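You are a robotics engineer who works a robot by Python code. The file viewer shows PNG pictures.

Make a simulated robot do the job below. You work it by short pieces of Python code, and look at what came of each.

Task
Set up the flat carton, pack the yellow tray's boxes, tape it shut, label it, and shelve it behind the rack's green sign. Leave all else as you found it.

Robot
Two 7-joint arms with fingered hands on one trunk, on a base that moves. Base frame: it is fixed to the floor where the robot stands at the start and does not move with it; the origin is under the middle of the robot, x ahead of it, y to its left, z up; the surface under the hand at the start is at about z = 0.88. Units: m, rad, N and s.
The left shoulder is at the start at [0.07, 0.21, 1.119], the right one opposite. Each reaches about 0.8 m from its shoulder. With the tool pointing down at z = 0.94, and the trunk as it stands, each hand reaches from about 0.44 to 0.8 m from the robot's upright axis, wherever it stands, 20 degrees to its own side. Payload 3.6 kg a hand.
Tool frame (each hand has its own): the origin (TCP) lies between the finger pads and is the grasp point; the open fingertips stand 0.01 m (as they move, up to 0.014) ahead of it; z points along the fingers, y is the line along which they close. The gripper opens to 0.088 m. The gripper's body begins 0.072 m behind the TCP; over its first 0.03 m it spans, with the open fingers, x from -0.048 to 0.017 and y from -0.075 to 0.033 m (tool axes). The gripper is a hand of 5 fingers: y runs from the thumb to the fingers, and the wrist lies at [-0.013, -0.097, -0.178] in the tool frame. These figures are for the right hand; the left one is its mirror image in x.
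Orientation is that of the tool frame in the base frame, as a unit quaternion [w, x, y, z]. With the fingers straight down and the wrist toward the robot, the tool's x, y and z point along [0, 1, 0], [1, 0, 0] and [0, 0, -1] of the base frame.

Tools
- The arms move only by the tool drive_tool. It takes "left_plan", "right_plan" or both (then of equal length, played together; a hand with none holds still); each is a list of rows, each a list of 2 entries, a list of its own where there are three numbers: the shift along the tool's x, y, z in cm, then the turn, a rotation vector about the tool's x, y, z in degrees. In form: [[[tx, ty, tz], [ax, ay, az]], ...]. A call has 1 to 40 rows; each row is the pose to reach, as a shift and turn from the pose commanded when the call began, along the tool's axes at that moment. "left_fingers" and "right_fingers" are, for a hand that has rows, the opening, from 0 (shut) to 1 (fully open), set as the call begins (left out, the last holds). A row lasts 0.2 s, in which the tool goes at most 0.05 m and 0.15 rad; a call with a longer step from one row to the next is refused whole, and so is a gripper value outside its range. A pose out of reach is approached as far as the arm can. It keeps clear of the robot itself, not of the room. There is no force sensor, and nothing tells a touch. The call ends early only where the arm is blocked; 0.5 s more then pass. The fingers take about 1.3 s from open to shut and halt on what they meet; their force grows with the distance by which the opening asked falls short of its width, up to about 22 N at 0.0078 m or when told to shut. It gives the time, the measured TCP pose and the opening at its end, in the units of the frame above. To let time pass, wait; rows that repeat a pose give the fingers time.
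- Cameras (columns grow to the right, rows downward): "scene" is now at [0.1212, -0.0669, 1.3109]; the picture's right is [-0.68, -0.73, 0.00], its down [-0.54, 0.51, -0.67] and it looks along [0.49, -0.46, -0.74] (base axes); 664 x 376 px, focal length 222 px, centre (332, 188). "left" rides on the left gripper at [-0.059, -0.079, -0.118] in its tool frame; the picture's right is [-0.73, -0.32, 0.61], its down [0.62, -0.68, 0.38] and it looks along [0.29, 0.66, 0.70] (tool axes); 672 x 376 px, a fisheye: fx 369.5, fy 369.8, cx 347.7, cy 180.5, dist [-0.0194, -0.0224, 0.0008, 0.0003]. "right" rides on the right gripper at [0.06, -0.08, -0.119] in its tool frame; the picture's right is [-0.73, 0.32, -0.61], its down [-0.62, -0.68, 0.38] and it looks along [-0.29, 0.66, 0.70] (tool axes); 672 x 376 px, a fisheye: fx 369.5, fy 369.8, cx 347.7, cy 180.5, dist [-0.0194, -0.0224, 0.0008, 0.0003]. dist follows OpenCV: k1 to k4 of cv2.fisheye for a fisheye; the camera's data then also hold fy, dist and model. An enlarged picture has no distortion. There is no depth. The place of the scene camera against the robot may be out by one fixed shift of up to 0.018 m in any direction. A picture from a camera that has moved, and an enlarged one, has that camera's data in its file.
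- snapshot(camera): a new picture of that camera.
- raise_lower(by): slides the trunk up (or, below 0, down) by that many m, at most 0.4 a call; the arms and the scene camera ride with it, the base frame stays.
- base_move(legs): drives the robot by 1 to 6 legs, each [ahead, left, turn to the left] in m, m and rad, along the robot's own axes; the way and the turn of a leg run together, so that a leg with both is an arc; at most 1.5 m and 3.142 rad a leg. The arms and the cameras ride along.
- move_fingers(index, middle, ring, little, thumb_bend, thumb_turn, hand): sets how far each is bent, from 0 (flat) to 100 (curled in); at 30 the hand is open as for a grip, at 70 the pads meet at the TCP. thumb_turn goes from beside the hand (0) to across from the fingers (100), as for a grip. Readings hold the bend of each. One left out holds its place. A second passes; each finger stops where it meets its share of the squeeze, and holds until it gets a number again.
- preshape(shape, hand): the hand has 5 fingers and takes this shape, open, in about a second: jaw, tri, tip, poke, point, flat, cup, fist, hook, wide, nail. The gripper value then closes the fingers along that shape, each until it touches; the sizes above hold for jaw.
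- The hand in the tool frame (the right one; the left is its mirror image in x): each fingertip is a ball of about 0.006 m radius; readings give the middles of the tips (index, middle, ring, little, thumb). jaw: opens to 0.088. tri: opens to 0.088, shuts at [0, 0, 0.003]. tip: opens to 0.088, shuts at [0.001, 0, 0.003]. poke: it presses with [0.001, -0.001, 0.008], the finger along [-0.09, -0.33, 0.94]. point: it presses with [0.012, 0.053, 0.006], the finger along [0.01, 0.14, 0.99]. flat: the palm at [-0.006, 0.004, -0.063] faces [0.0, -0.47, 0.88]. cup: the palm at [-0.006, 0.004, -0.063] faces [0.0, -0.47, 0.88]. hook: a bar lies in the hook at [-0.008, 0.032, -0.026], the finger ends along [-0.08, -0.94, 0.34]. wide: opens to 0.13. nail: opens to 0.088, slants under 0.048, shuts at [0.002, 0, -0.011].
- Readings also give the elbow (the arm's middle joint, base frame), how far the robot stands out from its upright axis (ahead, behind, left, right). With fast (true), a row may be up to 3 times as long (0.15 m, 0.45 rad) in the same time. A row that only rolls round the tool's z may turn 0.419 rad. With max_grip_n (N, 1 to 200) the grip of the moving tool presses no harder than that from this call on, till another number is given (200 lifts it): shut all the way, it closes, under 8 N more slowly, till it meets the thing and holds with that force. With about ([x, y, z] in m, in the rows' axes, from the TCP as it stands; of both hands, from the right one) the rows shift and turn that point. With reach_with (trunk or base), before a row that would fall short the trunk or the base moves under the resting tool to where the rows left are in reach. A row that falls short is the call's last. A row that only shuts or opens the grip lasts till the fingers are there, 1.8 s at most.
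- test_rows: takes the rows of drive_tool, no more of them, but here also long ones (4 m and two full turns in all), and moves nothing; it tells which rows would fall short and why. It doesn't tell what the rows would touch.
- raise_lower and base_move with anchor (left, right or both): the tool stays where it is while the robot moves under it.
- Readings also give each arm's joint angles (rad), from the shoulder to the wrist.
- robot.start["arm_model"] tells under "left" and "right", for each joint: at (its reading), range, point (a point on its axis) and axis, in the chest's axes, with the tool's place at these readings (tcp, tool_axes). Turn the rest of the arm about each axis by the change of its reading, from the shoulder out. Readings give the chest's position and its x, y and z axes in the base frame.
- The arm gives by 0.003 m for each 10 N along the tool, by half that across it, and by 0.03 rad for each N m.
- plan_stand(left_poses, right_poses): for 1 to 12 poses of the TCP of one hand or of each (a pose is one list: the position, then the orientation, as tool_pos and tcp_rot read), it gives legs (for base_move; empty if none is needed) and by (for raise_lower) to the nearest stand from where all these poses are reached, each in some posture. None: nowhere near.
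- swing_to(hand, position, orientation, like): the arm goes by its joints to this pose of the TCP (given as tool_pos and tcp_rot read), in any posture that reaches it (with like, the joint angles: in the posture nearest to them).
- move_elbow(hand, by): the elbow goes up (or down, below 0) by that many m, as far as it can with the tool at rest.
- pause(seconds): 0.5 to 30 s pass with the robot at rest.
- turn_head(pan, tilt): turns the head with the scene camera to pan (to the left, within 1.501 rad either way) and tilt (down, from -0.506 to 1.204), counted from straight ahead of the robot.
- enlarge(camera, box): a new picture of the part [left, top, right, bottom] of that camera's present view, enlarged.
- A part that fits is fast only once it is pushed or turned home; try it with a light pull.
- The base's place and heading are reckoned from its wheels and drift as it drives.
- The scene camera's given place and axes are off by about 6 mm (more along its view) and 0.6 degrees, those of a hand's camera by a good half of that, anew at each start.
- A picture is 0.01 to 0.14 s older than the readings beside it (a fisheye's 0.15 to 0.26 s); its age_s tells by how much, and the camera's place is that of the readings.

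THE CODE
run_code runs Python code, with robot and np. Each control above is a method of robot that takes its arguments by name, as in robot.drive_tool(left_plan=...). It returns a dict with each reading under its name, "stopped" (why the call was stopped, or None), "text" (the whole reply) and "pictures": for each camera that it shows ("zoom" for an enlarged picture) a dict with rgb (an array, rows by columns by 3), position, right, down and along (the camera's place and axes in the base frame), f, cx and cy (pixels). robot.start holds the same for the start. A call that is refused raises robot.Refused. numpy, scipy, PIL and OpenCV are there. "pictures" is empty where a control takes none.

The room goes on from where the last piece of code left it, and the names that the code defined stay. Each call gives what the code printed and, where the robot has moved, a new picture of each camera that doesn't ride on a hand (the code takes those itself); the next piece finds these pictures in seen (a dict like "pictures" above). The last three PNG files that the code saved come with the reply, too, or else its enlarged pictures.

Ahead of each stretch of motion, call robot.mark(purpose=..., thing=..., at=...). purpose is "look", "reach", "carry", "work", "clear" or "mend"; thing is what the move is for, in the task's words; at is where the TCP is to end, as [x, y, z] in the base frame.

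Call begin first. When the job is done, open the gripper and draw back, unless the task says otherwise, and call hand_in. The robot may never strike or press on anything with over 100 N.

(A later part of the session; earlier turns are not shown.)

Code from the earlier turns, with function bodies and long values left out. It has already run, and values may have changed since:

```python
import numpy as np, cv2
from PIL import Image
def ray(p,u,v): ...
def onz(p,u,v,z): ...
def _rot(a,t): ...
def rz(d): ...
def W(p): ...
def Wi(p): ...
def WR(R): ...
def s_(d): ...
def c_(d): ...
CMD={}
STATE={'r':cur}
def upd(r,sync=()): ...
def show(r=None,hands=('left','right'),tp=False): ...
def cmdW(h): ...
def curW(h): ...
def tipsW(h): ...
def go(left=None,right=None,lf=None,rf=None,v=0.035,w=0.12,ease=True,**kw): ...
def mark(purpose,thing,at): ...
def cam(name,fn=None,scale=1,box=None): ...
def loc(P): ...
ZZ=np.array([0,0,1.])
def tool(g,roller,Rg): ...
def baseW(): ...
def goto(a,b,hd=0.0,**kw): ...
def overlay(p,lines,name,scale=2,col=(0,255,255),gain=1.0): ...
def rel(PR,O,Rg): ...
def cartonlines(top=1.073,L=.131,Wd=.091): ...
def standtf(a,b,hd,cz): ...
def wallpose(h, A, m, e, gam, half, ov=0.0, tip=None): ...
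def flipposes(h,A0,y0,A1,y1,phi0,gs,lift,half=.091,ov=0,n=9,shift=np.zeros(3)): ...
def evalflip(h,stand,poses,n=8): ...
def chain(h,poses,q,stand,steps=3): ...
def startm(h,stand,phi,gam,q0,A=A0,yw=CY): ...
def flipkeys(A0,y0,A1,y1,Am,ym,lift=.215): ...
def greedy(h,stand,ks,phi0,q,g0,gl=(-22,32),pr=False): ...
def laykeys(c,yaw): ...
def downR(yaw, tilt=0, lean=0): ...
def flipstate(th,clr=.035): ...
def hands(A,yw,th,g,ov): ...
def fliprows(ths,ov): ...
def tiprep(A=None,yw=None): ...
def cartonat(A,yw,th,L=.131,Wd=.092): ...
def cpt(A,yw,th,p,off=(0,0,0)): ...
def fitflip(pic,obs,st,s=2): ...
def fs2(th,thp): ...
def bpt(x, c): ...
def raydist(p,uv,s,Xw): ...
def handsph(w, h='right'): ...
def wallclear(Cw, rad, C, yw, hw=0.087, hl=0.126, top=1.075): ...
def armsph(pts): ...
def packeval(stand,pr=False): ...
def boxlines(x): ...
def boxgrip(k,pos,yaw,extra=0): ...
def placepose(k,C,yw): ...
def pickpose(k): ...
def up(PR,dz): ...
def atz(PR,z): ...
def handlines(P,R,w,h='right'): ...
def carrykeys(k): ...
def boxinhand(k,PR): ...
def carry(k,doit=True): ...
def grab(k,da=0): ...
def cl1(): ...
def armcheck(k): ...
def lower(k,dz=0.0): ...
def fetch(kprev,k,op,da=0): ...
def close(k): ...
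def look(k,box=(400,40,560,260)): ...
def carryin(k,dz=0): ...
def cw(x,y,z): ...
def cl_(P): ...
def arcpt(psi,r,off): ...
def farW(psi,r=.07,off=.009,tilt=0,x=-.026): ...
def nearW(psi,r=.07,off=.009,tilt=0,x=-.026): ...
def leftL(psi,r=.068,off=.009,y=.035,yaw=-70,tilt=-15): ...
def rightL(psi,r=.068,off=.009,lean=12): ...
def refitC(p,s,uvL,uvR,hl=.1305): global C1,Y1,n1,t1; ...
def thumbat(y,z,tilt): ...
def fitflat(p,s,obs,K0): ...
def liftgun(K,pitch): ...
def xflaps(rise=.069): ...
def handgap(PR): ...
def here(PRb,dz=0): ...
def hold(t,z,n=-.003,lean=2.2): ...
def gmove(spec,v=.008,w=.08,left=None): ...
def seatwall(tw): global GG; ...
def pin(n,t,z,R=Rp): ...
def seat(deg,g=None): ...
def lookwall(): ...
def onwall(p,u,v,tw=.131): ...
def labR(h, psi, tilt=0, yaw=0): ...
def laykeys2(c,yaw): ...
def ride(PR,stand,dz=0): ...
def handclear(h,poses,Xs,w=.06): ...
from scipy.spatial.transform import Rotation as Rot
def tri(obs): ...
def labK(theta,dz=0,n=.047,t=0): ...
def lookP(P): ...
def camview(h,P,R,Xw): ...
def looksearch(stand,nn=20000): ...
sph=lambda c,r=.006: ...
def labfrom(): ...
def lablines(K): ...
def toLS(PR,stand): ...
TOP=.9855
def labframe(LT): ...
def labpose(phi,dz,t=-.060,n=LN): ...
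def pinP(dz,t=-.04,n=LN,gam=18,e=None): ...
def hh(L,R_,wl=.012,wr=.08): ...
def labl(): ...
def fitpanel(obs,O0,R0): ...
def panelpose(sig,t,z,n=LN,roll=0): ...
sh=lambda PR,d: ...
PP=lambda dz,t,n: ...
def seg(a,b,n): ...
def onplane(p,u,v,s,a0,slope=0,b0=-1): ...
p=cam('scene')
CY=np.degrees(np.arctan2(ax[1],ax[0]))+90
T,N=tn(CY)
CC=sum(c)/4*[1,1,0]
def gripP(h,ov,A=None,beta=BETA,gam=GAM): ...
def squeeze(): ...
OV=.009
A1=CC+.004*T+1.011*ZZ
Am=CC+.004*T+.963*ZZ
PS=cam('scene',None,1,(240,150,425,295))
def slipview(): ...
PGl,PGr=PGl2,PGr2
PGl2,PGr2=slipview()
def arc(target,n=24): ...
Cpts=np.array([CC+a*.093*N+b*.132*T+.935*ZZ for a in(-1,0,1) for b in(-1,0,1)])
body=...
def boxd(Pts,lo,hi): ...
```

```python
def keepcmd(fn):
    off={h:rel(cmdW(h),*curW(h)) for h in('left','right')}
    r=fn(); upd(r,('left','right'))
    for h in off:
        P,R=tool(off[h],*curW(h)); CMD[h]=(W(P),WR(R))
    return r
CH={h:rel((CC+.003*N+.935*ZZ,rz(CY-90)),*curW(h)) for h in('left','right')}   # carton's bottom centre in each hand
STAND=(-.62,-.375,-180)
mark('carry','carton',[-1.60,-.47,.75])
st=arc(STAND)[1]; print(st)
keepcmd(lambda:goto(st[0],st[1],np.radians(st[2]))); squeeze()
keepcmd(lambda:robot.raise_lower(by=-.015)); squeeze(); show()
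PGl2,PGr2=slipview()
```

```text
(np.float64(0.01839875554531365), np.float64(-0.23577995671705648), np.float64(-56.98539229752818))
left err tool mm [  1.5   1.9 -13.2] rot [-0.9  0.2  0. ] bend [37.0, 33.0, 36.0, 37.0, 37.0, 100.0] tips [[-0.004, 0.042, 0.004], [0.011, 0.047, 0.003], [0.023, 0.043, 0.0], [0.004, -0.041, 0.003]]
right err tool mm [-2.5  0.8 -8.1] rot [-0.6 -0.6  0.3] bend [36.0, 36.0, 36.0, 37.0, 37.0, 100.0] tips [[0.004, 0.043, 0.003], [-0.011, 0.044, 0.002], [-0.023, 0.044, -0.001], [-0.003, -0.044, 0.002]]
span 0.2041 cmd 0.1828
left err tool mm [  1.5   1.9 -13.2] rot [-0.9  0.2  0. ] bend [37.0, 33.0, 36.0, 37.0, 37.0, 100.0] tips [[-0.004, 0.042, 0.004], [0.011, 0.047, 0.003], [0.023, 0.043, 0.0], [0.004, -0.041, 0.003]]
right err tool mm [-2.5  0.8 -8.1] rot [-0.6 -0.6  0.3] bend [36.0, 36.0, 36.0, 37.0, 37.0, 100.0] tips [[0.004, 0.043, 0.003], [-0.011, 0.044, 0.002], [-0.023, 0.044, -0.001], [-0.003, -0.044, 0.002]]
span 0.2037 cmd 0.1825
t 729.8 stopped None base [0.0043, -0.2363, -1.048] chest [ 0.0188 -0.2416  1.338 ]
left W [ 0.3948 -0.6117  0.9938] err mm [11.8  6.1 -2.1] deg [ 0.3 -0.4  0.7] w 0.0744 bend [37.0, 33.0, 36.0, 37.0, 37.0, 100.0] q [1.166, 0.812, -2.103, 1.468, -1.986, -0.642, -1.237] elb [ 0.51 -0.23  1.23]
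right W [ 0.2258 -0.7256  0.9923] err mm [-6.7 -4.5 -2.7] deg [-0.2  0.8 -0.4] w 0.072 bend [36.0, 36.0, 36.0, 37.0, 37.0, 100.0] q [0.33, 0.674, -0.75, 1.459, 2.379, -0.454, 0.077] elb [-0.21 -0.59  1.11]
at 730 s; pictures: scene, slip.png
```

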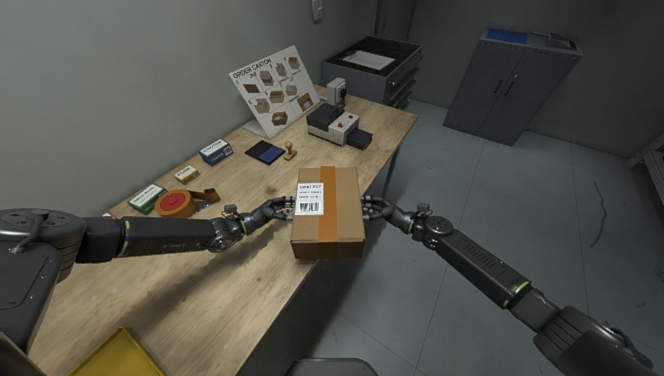

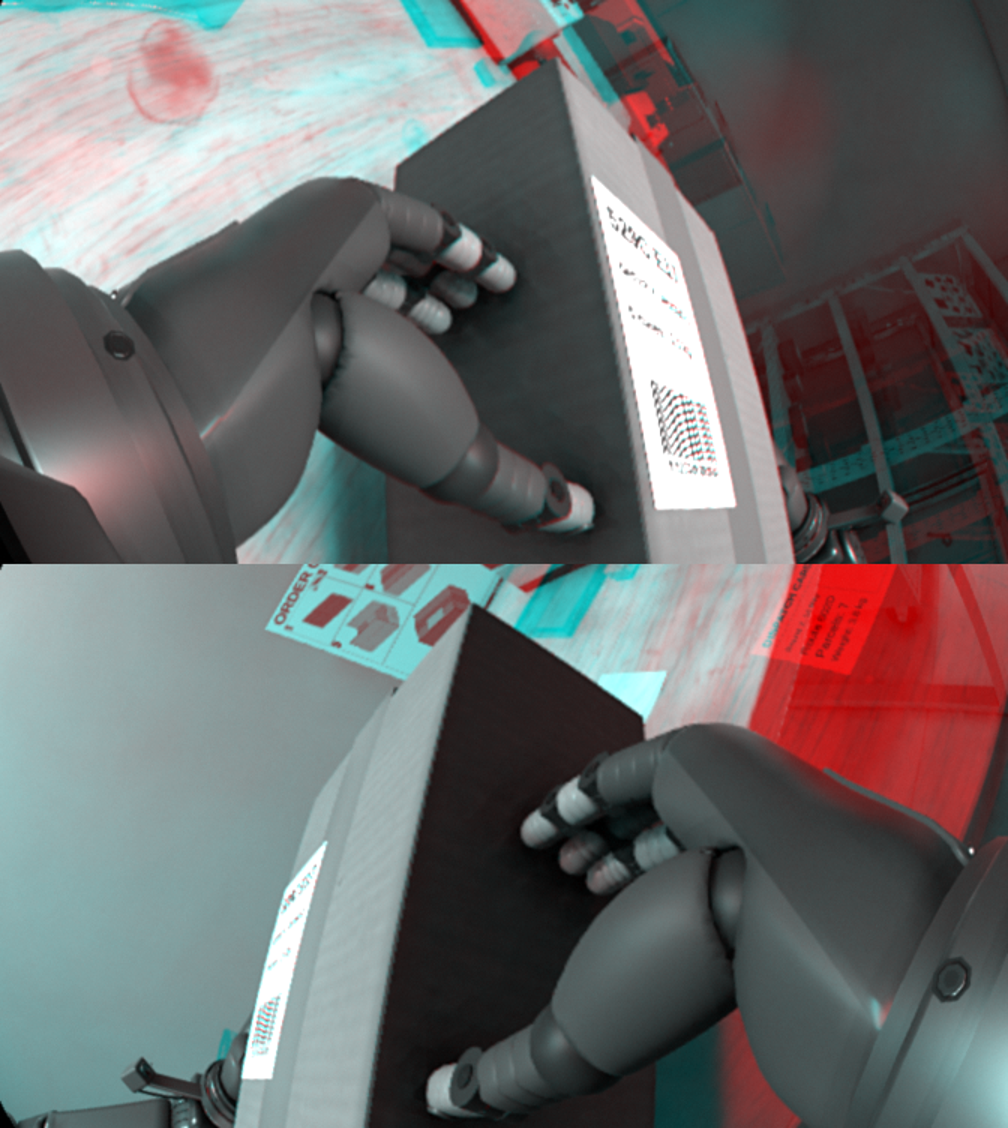

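```python
keepcmd(lambda:goto(STAND[0],STAND[1],np.radians(STAND[2]))); squeeze(); show()
print(baseW())
PGl2,PGr2=slipview()
PR1=cam('scene'); overlay(PR1,[],'s.png',2,gain=1.5)
PR1z=cam('scene',None,1,(200,110,470,262)); overlay(PR1z,[],'z.png',2,gain=1.6)
```

```text
left err tool mm [  1.5   1.9 -13.2] rot [-0.9  0.2  0. ] bend [37.0, 33.0, 36.0, 37.0, 37.0, 100.0] tips [[-0.004, 0.042, 0.004], [0.011, 0.047, 0.003], [0.023, 0.043, 0.0], [0.004, -0.041, 0.003]]
right err tool mm [-2.5  0.8 -8.1] rot [-0.6 -0.6  0.3] bend [36.0, 35.0, 36.0, 37.0, 37.0, 100.0] tips [[0.004, 0.043, 0.003], [-0.011, 0.044, 0.002], [-0.023, 0.044, -0.001], [-0.003, -0.044, 0.002]]
span 0.2035 cmd 0.1822
t 735.4 stopped None base [-0.6479, -0.345, -3.132] chest [-0.6341 -0.386   1.3382]
left W [-1.1437 -0.5292  0.9941] err mm [ -0.5 -13.3  -2.1] deg [-0.5 -0.   0.7] w 0.0744 bend [37.0, 33.0, 36.0, 37.0, 37.0, 100.0] q [1.164, 0.81, -2.101, 1.468, -1.984, -0.641, -1.241] elb [-0.88 -0.82  1.23]
right W [-1.158  -0.3262  0.9938] err mm [-0.6  8.1 -2.7] deg [ 0.8 -0.2 -0.4] w 0.0721 bend [36.0, 35.0, 36.0, 37.0, 37.0, 100.0] q [0.33, 0.672, -0.75, 1.457, 2.379, -0.456, 0.077] elb [-0.83 -0.01  1.11]
(array([-0.627 , -0.3817,  0.    ]), -3.0744000000000002)
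at 735 s; pictures: scene, slip.png, s.png, z.png
```

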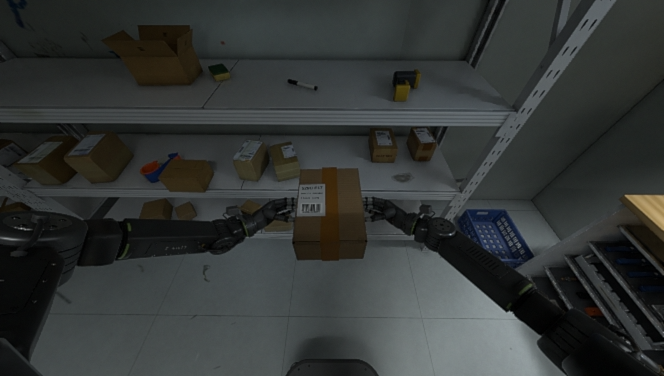

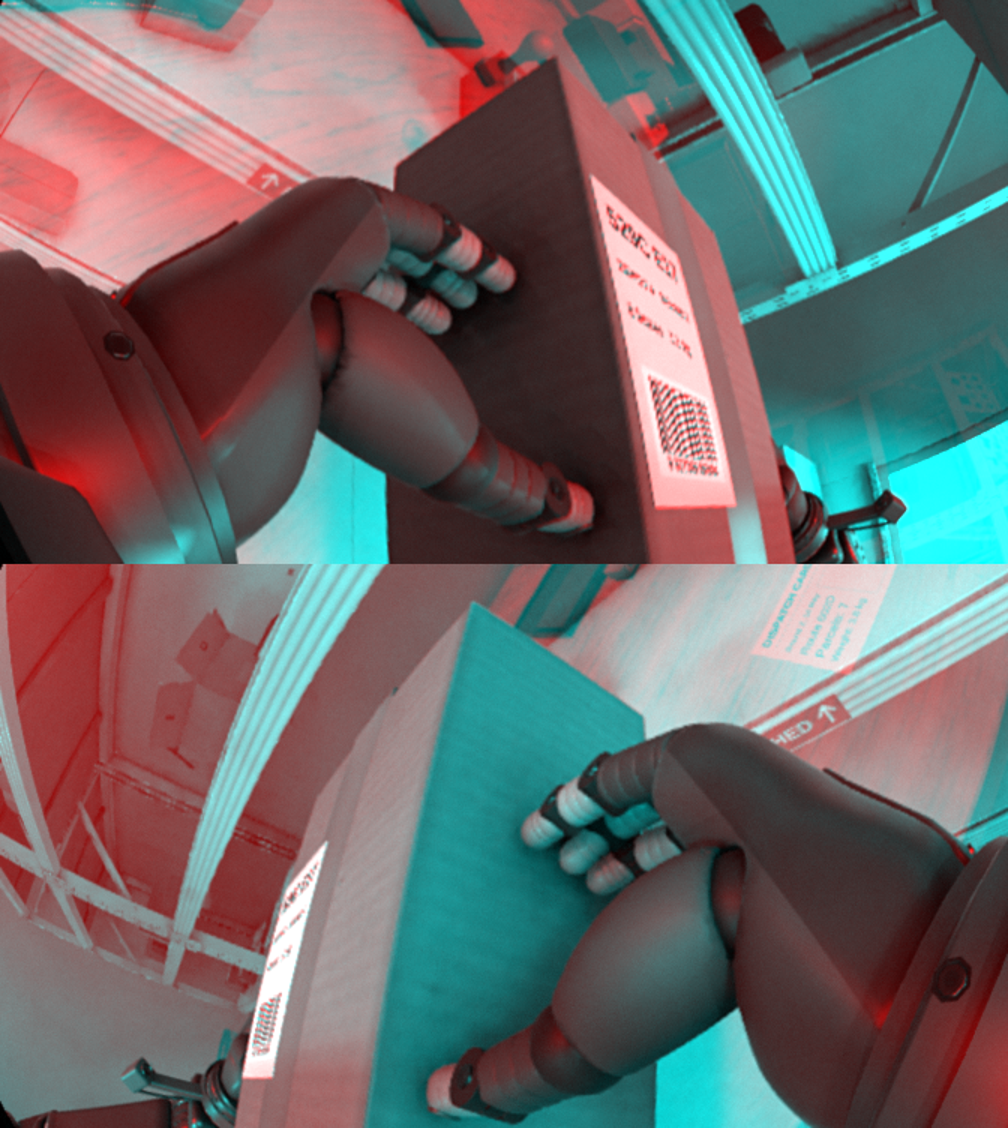

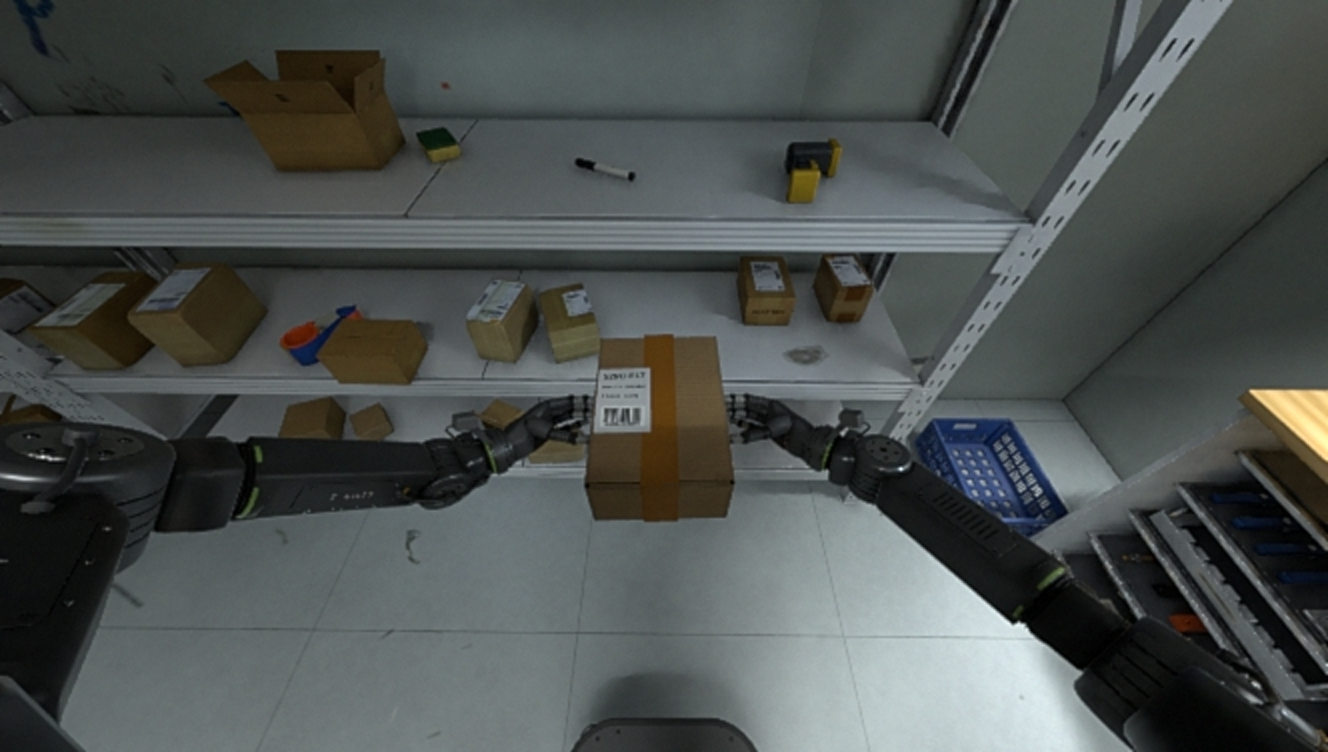

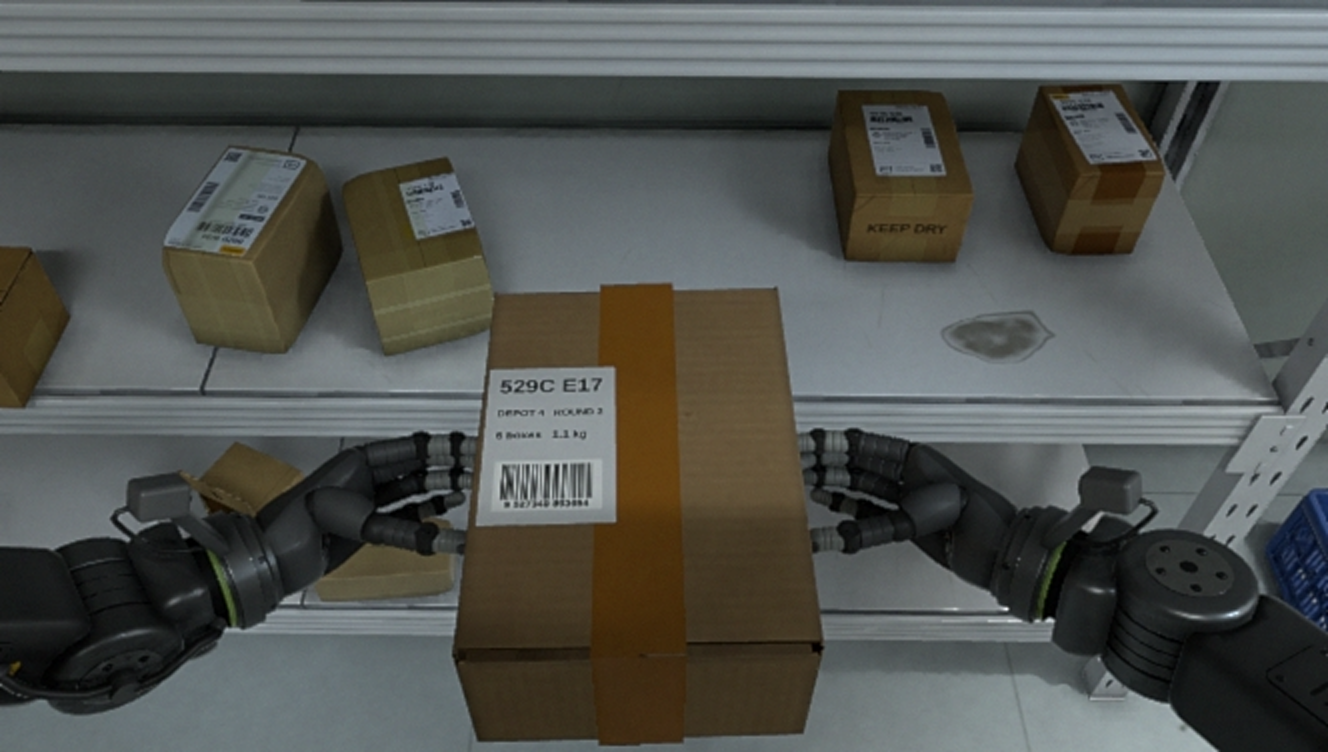

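```python
PL_=cam('left'); overlay(PL_,[],'l.png',2,gain=1.3)
PR2=cam('right'); overlay(PR2,[],'r.png',2,gain=1.3)
PLz=cam('left',None,1,(0,0,290,150)); overlay(PLz,[],'lz.png',2,gain=1.3)
PRz=cam('right',None,1,(430,0,672,150))
```

```text
at 735 s; pictures: l.png, r.png, lz.png
```

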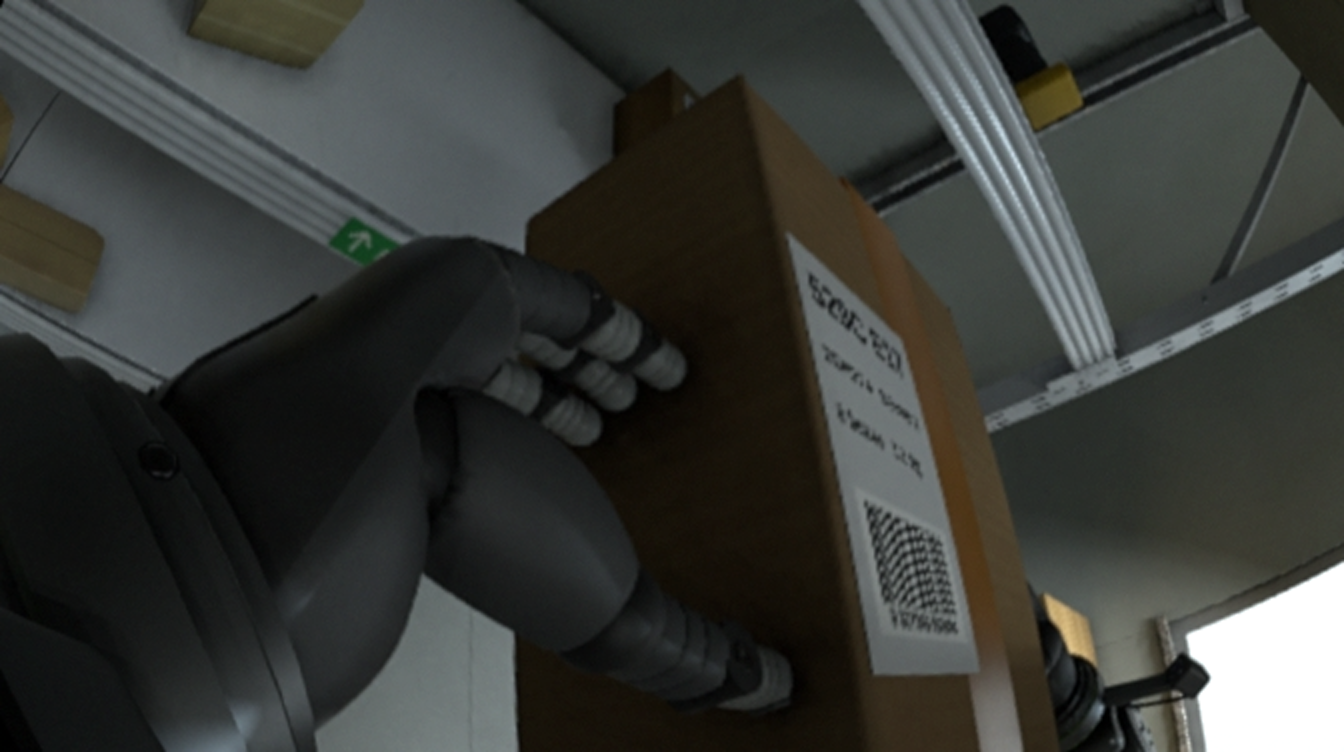

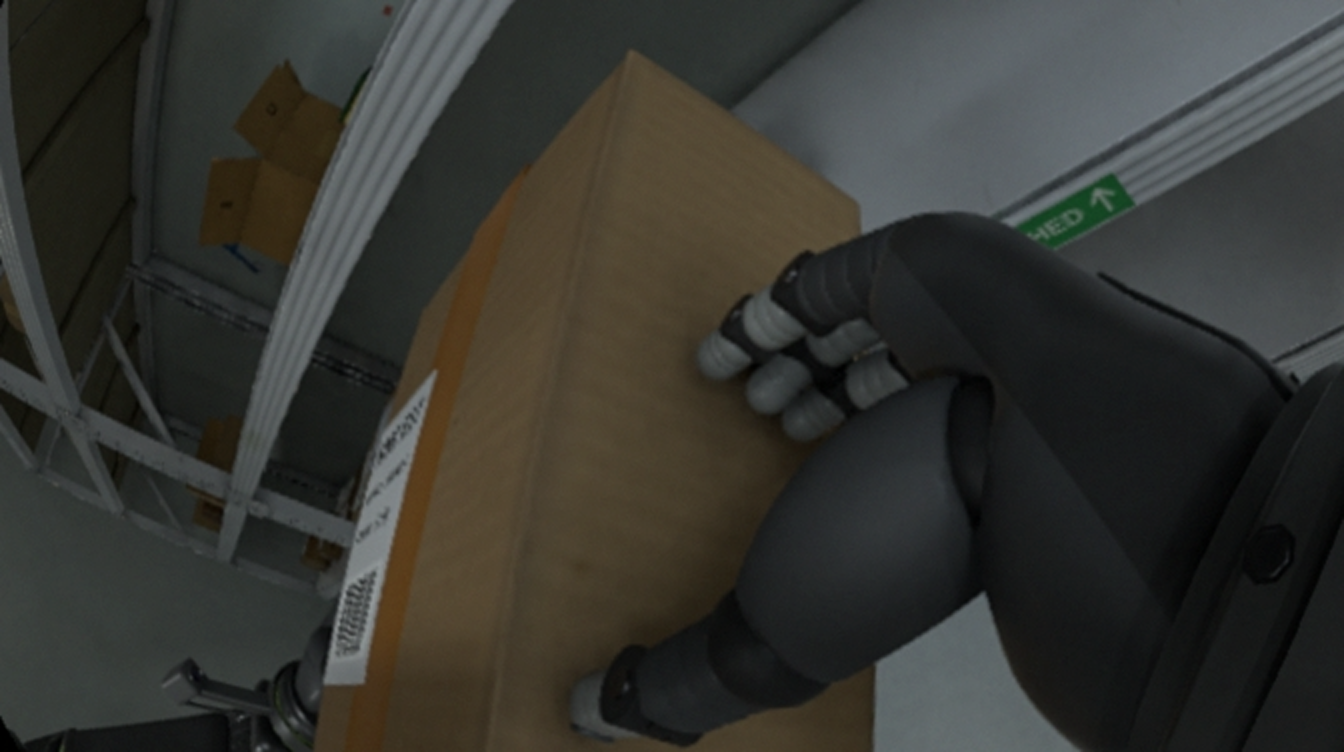

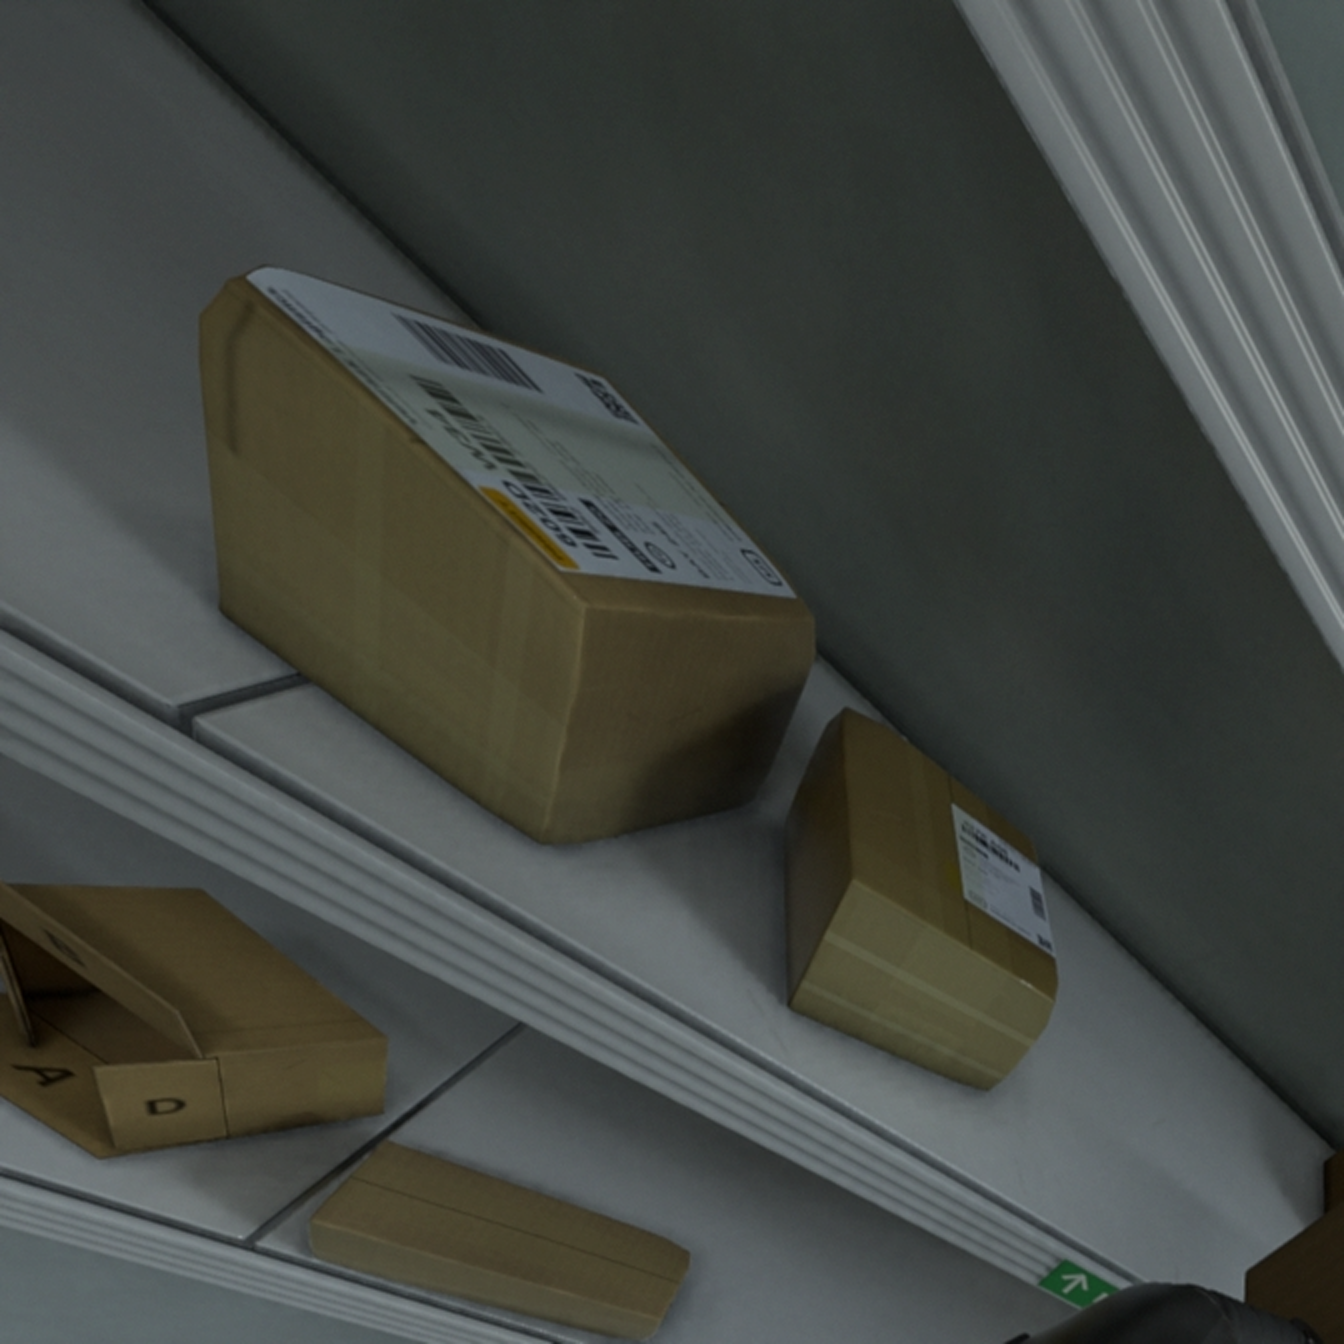

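```python
P_={}
for nm,a_,b_ in [('joint',(204,390),(182,713)),('p1 FL',(386,356),(789,1006)),('p0 FR',(287,353),(543,843)),('p0 FL',(198,343),(221,610)),('p1 topFL',(364,281),(855,881)),('p1 topBL',(344,183),(847,709)),('p1 labNR',(472,228),(1053,955))]:
    x,e=tri([(PR1z,2,a_),(PLz,2,b_)]); P_[nm]=x; print(nm,x.round(4),round(e,4))
ZS=np.mean([P_[k][2] for k in('joint','p1 FL','p0 FR','p0 FL')]); print('shelf z',ZS)
e1=onz(PR1z,0/2,392/2,ZS); e2=onz(PR1z,1275/2,399/2,ZS); print('deck front edge',e1.round(3),e2.round(3),np.degrees(np.arctan2(*(e2-e1)[[1,0]])))
e3=onz(PR1,60/2,374/2,ZS); e4=onz(PR1,915/2,380/2,ZS); print(e3.round(3),e4.round(3),np.degrees(np.arctan2(*(e4-e3)[[1,0]])))
print('right cam deck edge',[onz(PR2,u/2,v/2,ZS).round(3) for u,v in[(1000,212),(1340,8)]],'left cam',[onz(PLz,u/2,v/2,ZS).round(3) for u,v in[(0,607),(1130,1275)]])
for nm,(u,v) in dict(rFL=(844,260),rFR=(957,263),back=(600,127),back2=(1000,131)).items(): print(nm,onz(PR1z,u/2,v/2,ZS).round(3))
print('p1 FR',onz(PLz,988/2,1090/2,ZS).round(3))
```

```text
joint [-1.4243 -0.8669  0.7225] 0.0004
p1 FL [-1.5163 -0.7179  0.6854] 0.0025
p0 FR [-1.4974 -0.8128  0.7012] 0.0014
p0 FL [-1.4938 -0.8995  0.7121] 0.0002
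p1 topFL [-1.5143 -0.7182  0.7911] 0.0003
p1 topBL [-1.6718 -0.7798  0.7814] 0.0004
p1 labNR [-1.6039 -0.6305  0.7884] 0.0018
shelf z 0.7052802894682726
deck front edge [-1.422 -1.075  0.705] [-1.501  0.175  0.705] 93.65187496626106
[-1.377 -1.905  0.705] [-1.505  0.168  0.705] 93.53627081556586
right cam deck edge [array([-1.474, -0.401,  0.705]), array([-1.498, -0.086,  0.705])] left cam [array([-1.439, -0.91 ,  0.705]), array([-1.461, -0.481,  0.705])]
rFL [-1.673 -0.238  0.705]
rFR [-1.677 -0.115  0.705]
back [-1.896 -0.53   0.705]
back2 [-1.924 -0.033  0.705]
p1 FR [-1.544 -0.617  0.705]
at 735 s; pictures: none, as the robot has not moved
```

```python
keepcmd(lambda:robot.raise_lower(by=-.17)); squeeze(); show()
PR3z=cam('scene',None,1,(200,80,470,232)); overlay(PR3z,[],'z.png',2,gain=1.6)
PL_=cam('left'); overlay(PL_,[],'l.png',2,gain=1.3)
PR4=cam('right'); overlay(PR4,[],'r.png',2,gain=1.3)
```

```text
left err tool mm [  1.5   1.9 -13.2] rot [-0.9  0.2  0. ] bend [37.0, 36.0, 36.0, 37.0, 35.0, 98.0] tips [[-0.006, 0.043, 0.003], [0.01, 0.042, 0.004], [0.023, 0.043, 0.0], [-0.0, -0.044, 0.002]]
right err tool mm [-2.5  0.8 -8.1] rot [-0.6 -0.6  0.3] bend [36.0, 36.0, 36.0, 37.0, 37.0, 98.0] tips [[0.005, 0.044, 0.002], [-0.009, 0.043, 0.003], [-0.023, 0.044, -0.001], [-0.0, -0.044, 0.002]]
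span 0.2032 cmd 0.1819
t 737.9 stopped None base [-0.6479, -0.3451, -3.132] chest [-0.6331 -0.3838  1.1696]
left W [-1.1407 -0.5295  0.8238] err mm [ -0.5 -13.3  -2.1] deg [-0.5 -0.   0.7] w 0.0759 bend [37.0, 36.0, 36.0, 37.0, 35.0, 98.0] q [1.162, 0.808, -2.1, 1.464, -1.988, -0.641, -1.234] elb [-0.88 -0.82  1.06]
right W [-1.1587 -0.3271  0.8239] err mm [-0.6  8.1 -2.7] deg [ 0.8 -0.2 -0.4] w 0.0735 bend [36.0, 36.0, 36.0, 37.0, 37.0, 98.0] q [0.33, 0.668, -0.747, 1.454, 2.368, -0.457, 0.084] elb [-0.83 -0.01  0.94]
at 739 s; pictures: scene, z.png, l.png, r.png
```

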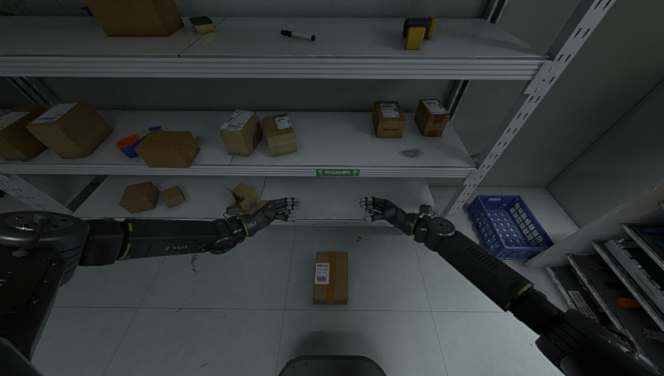

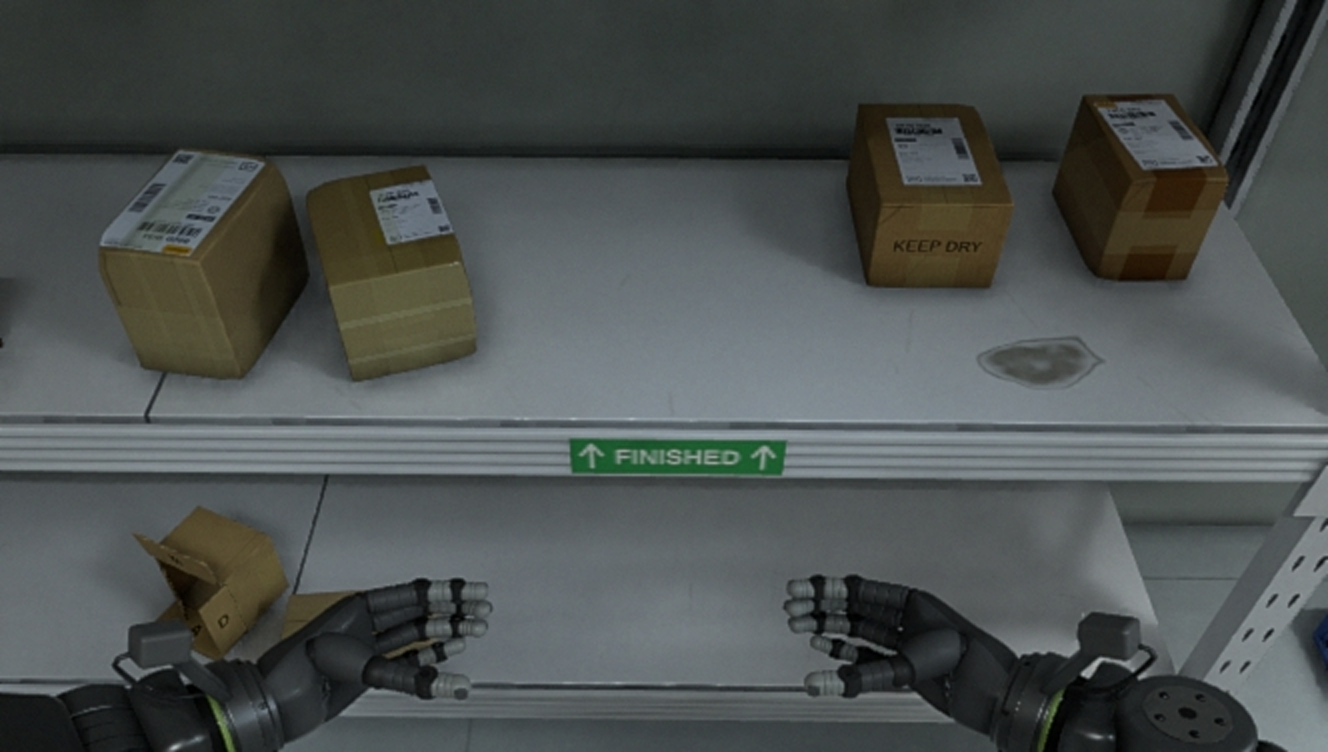

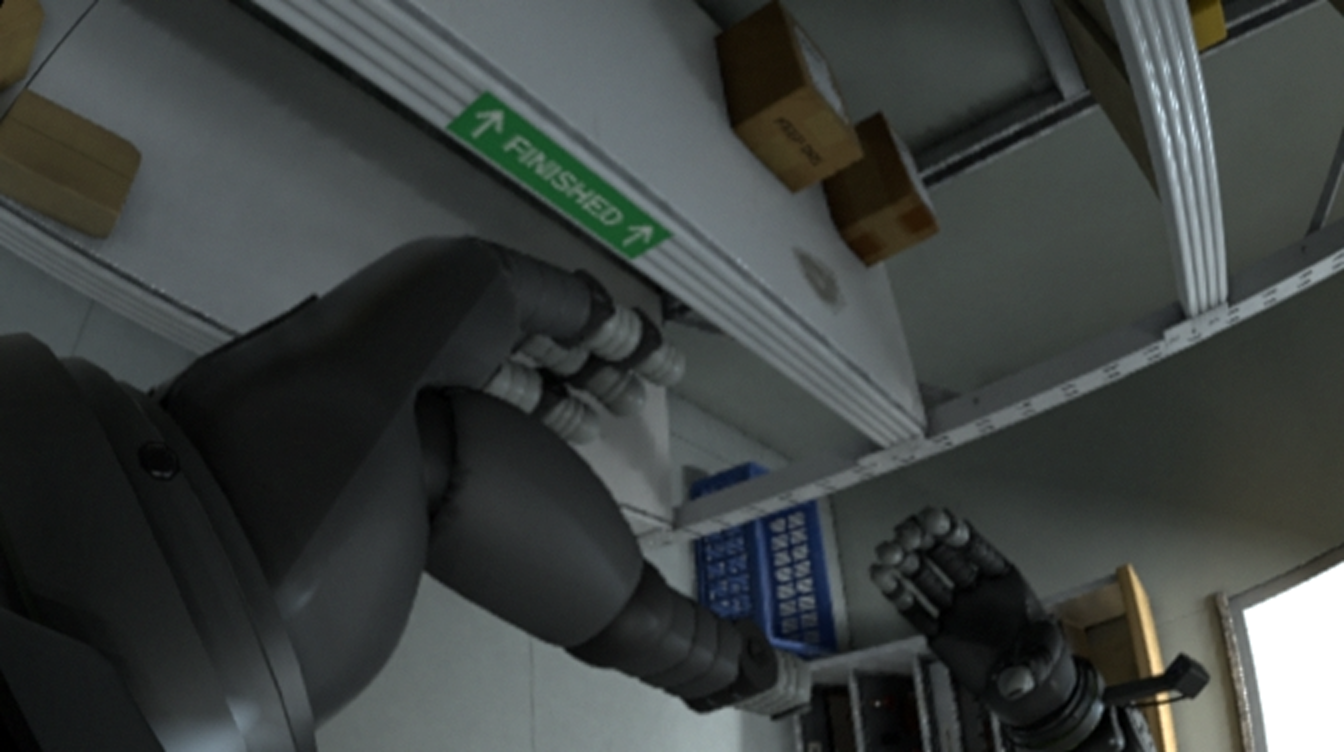

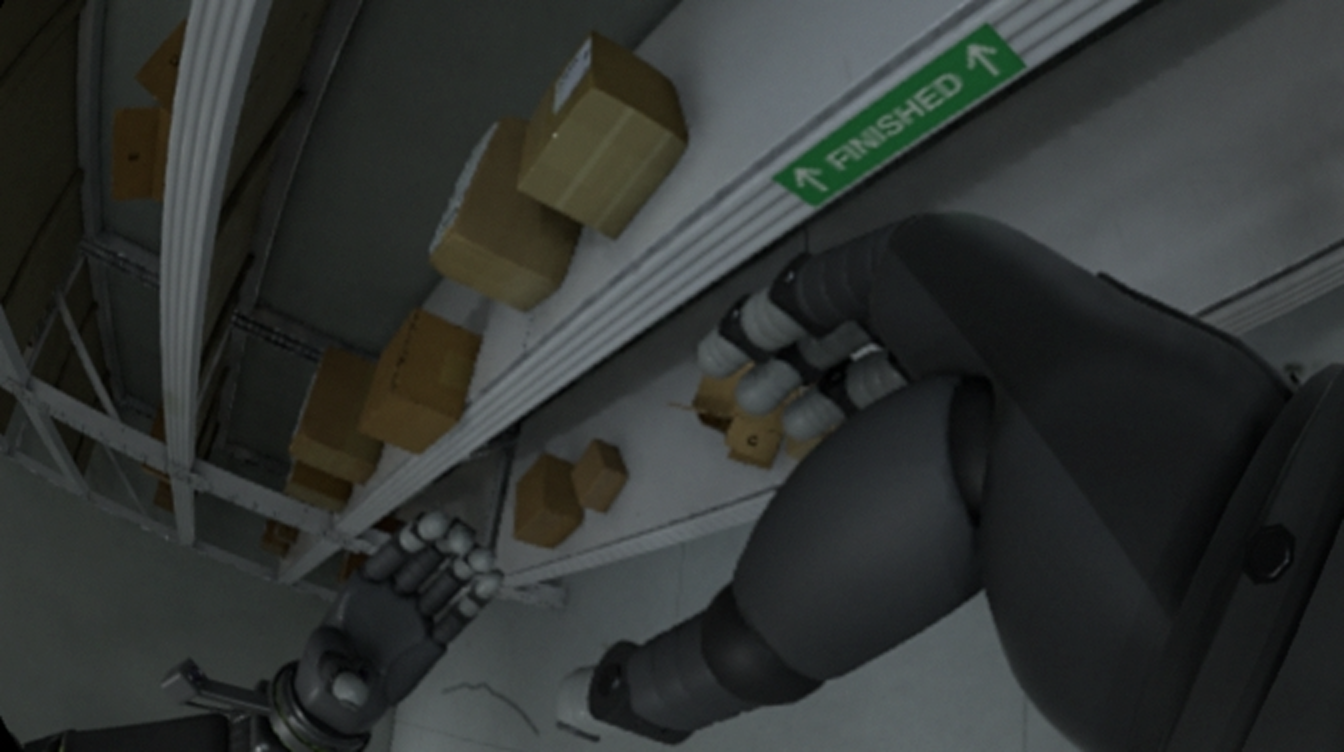

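```python
upd(STATE['r'],('left','right'))
PF=cam('scene',None,1,(296,238,366,318)); overlay(PF,[],'f.png',2,gain=2.0)
PB=cam('scene'); overlay(PB,[],'s.png',2,gain=1.6)
PSg=cam('scene',None,1,(300,155,375,195))
S={}
for nm,a_,b_,c_3 in [('TL',(570,438),(487,91),(772,177)),('TR',(787,441),(673,235),(989,23)),('BL',(572,473),(446,128),(813,206)),('BR',(783,476),(632,259),(1026,66))]:
    x,e=tri([(PR3z,2,a_),(PL_,2,b_),(PR4,2,c_3)]); S[nm]=x; print(nm,x.round(4),round(e,4))
for nm,o_ in dict(p1FL=[(PR3z,2,(353,381)),(PR4,2,(613,239))],p1FR=[(PR3z,2,(476,351)),(PR4,2,(689,139))],p1TL=[(PR3z,2,(329,287)),(PR4,2,(518,187))],p0FR=[(PR3z,2,(242,378)),(PR4,2,(526,312))],rFL=[(PR3z,2,(866,285)),(PL_,2,(733,127))],rFR=[(PR3z,2,(991,288)),(PL_,2,(794,194))],rTR=[(PR3z,2,(1012,207)),(PL_,2,(864,155))]).items():
    x,e=tri(o_); S[nm]=x; print(nm,x.round(4),round(e,4))
print(STATE['r']['trunk travel left (down, up)'],STATE['r']['stands out'])
```

```text
TL [-1.4867 -0.5143  0.655 ] 0.0043
TR [-1.4987 -0.3158  0.6535] 0.0037
BL [-1.4852 -0.5145  0.6117] 0.0054
BR [-1.4975 -0.3163  0.6102] 0.0053
p1FL [-1.529  -0.7204  0.6755] 0.0045
p1FR [-1.5819 -0.6121  0.6756] 0.0059
p1TL [-1.5308 -0.7203  0.7802] 0.004
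p0FR [-1.4685 -0.7977  0.7172] 0.0031
rFL [-1.7172 -0.2327  0.6706] 0.0029
rFR [-1.7254 -0.1024  0.6671] 0.0023
rTR [-1.7218 -0.1064  0.7652] 0.003
[-0.704, 0.236] [0.582, 0.267, 0.491, 0.463]
at 739 s; pictures: f.png, s.png
```

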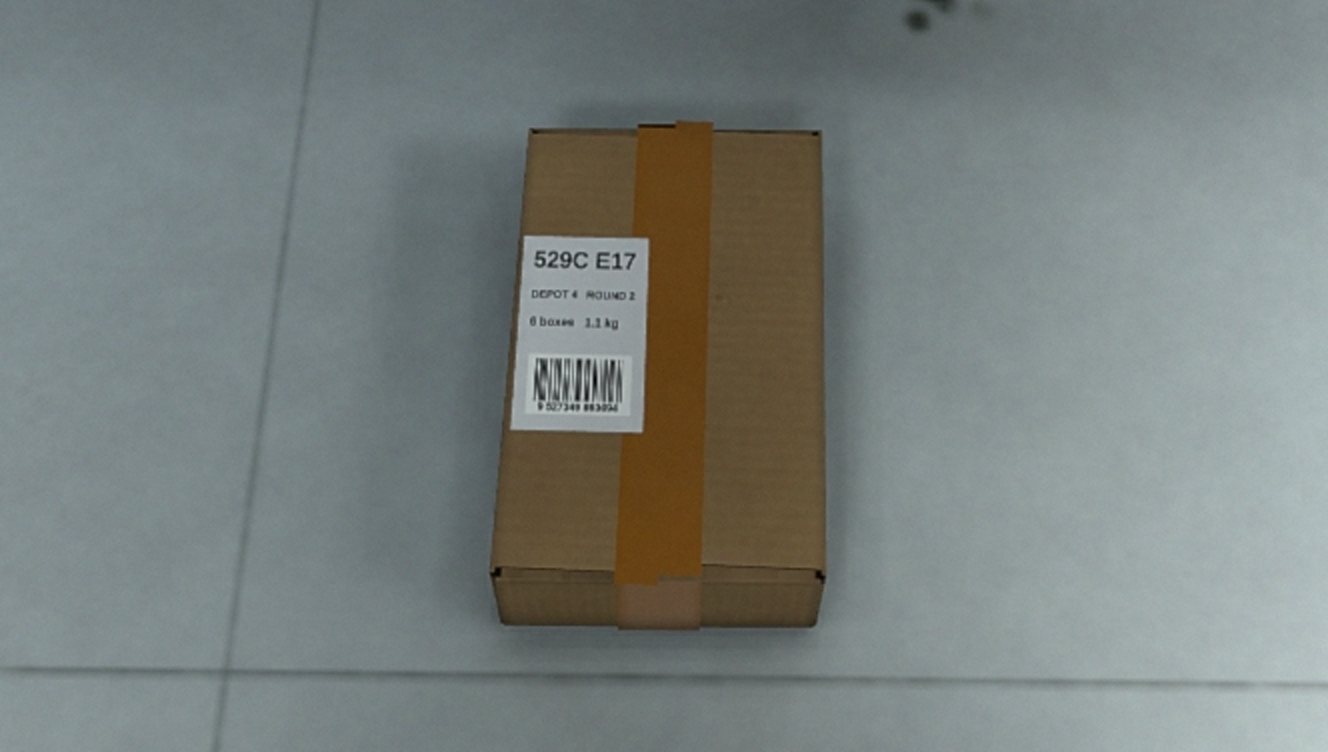

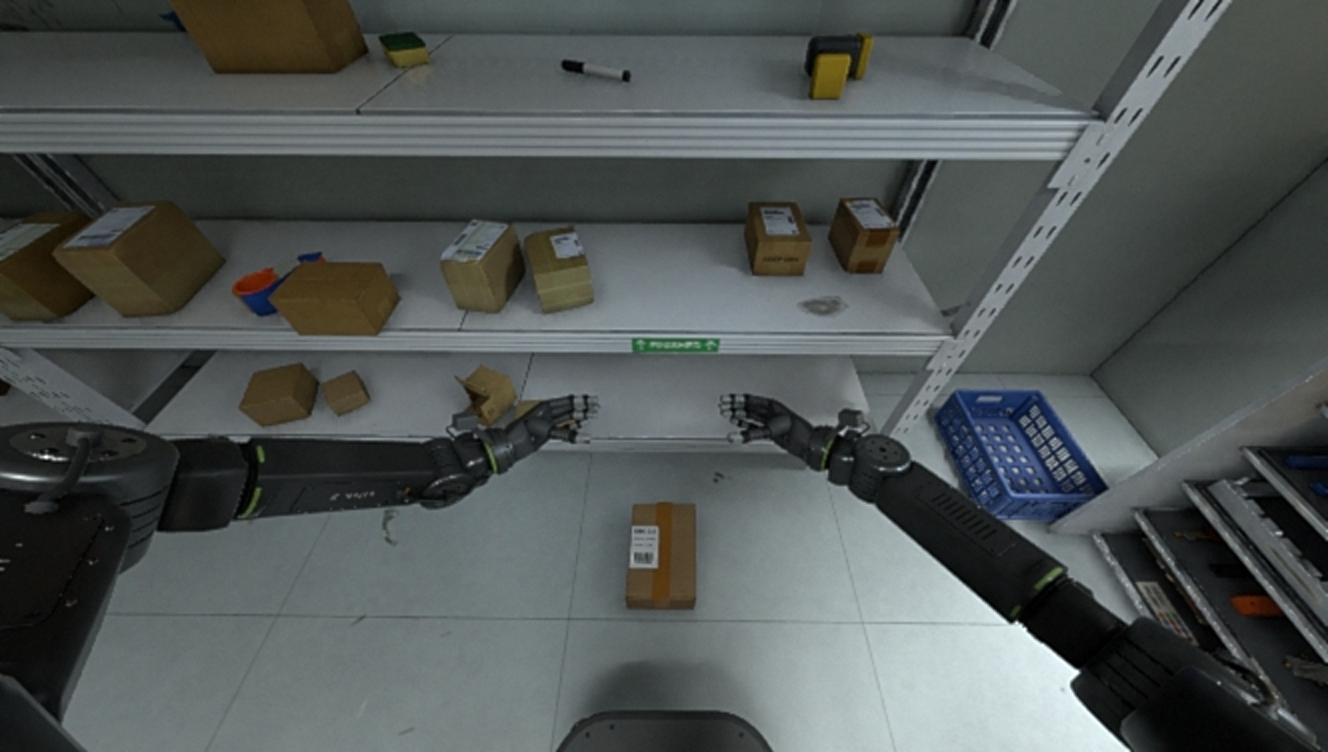

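```python
FH=-176.45; F=np.array([c_(FH),s_(FH),0]); Lf=np.cross(ZZ,F); SC=(S['TL']+S['TR'])/2*[1,1,0]
rk=lambda X:np.array([(X-SC)@F,(X-SC)@Lf,X[2]])      # depth, left, height
RK=lambda d,l,z:SC+d*F+l*Lf+z*ZZ
for k,v in S.items(): print(k,rk(v).round(3))
c=[onz(PF,u/2,v/2,.103) for u,v in[(529,128),(821,131),(490,573),(826,577)]]; print([rk(x).round(3) for x in c]); print('floor',[rk(onz(PF,u/2,v/2,.002)).round(3) for u,v in[(501,624),(817,628)]])
print('base',rk(baseW()[0]).round(3),np.degrees(baseW()[1])-FH)
for z in(.1,.15,.2): print(z,'base front',rk(onz(PB,664/2,711/2,z)).round(3), rk(onz(PB,558/2,751/2,z)).round(3))
def onfront(p,u,v,s,d0=0):
    o,d=ray(p,u/s,v/s); return rk(o+d*((SC-o)@F+d0)/(d@F)).round(3)
print('upper beam',onfront(PB,664,118,2),onfront(PB,664,156,2),'lower beam',onfront(PB,664,440,2),onfront(PB,664,452,2),'mid beam',onfront(PR3z,660,425,2),onfront(PR3z,660,477,2))
print('deck edge',rk(onz(PR3z,660/2,418/2,.675)).round(3),'back',rk(onz(PR3z,660/2,157/2,.675)).round(3))
```

```text
TL [0.    0.099 0.655]
TR [-0.    -0.099  0.653]
BL [-0.001  0.1    0.612]
BR [-0.001 -0.099  0.61 ]
p1FL [0.055 0.303 0.676]
p1FR [0.101 0.191 0.676]
p1TL [0.057 0.302 0.78 ]
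p0FR [-0.     0.383  0.717]
rFL [ 0.213 -0.196  0.671]
rFR [ 0.213 -0.326  0.667]
rTR [ 0.21  -0.322  0.765]
[array([-0.144,  0.115,  0.103]), array([-0.144, -0.07 ,  0.103]), array([-0.405,  0.123,  0.103]), array([-0.406, -0.063,  0.103])]
floor [array([-0.407,  0.123,  0.002]), array([-0.408, -0.063,  0.002])]
base [-0.866  0.02   0.   ] 0.29985546497968585
0.1 base front [-0.639  0.02   0.1  ] [-0.71   0.248  0.1  ]
0.15 base front [-0.643  0.02   0.15 ] [-0.711  0.239  0.15 ]
0.2 base front [-0.646  0.02   0.2  ] [-0.711  0.23   0.2  ]
upper beam [-0.     0.027  1.105] [-0.     0.027  1.05 ] lower beam [0.    0.025 0.226] [0.    0.025 0.158] mid beam [0.    0.016 0.668] [-0.     0.015  0.6  ]
deck edge [0.001 0.016 0.675] back [0.448 0.016 0.675]
at 739 s; pictures: none, as the robot has not moved
```

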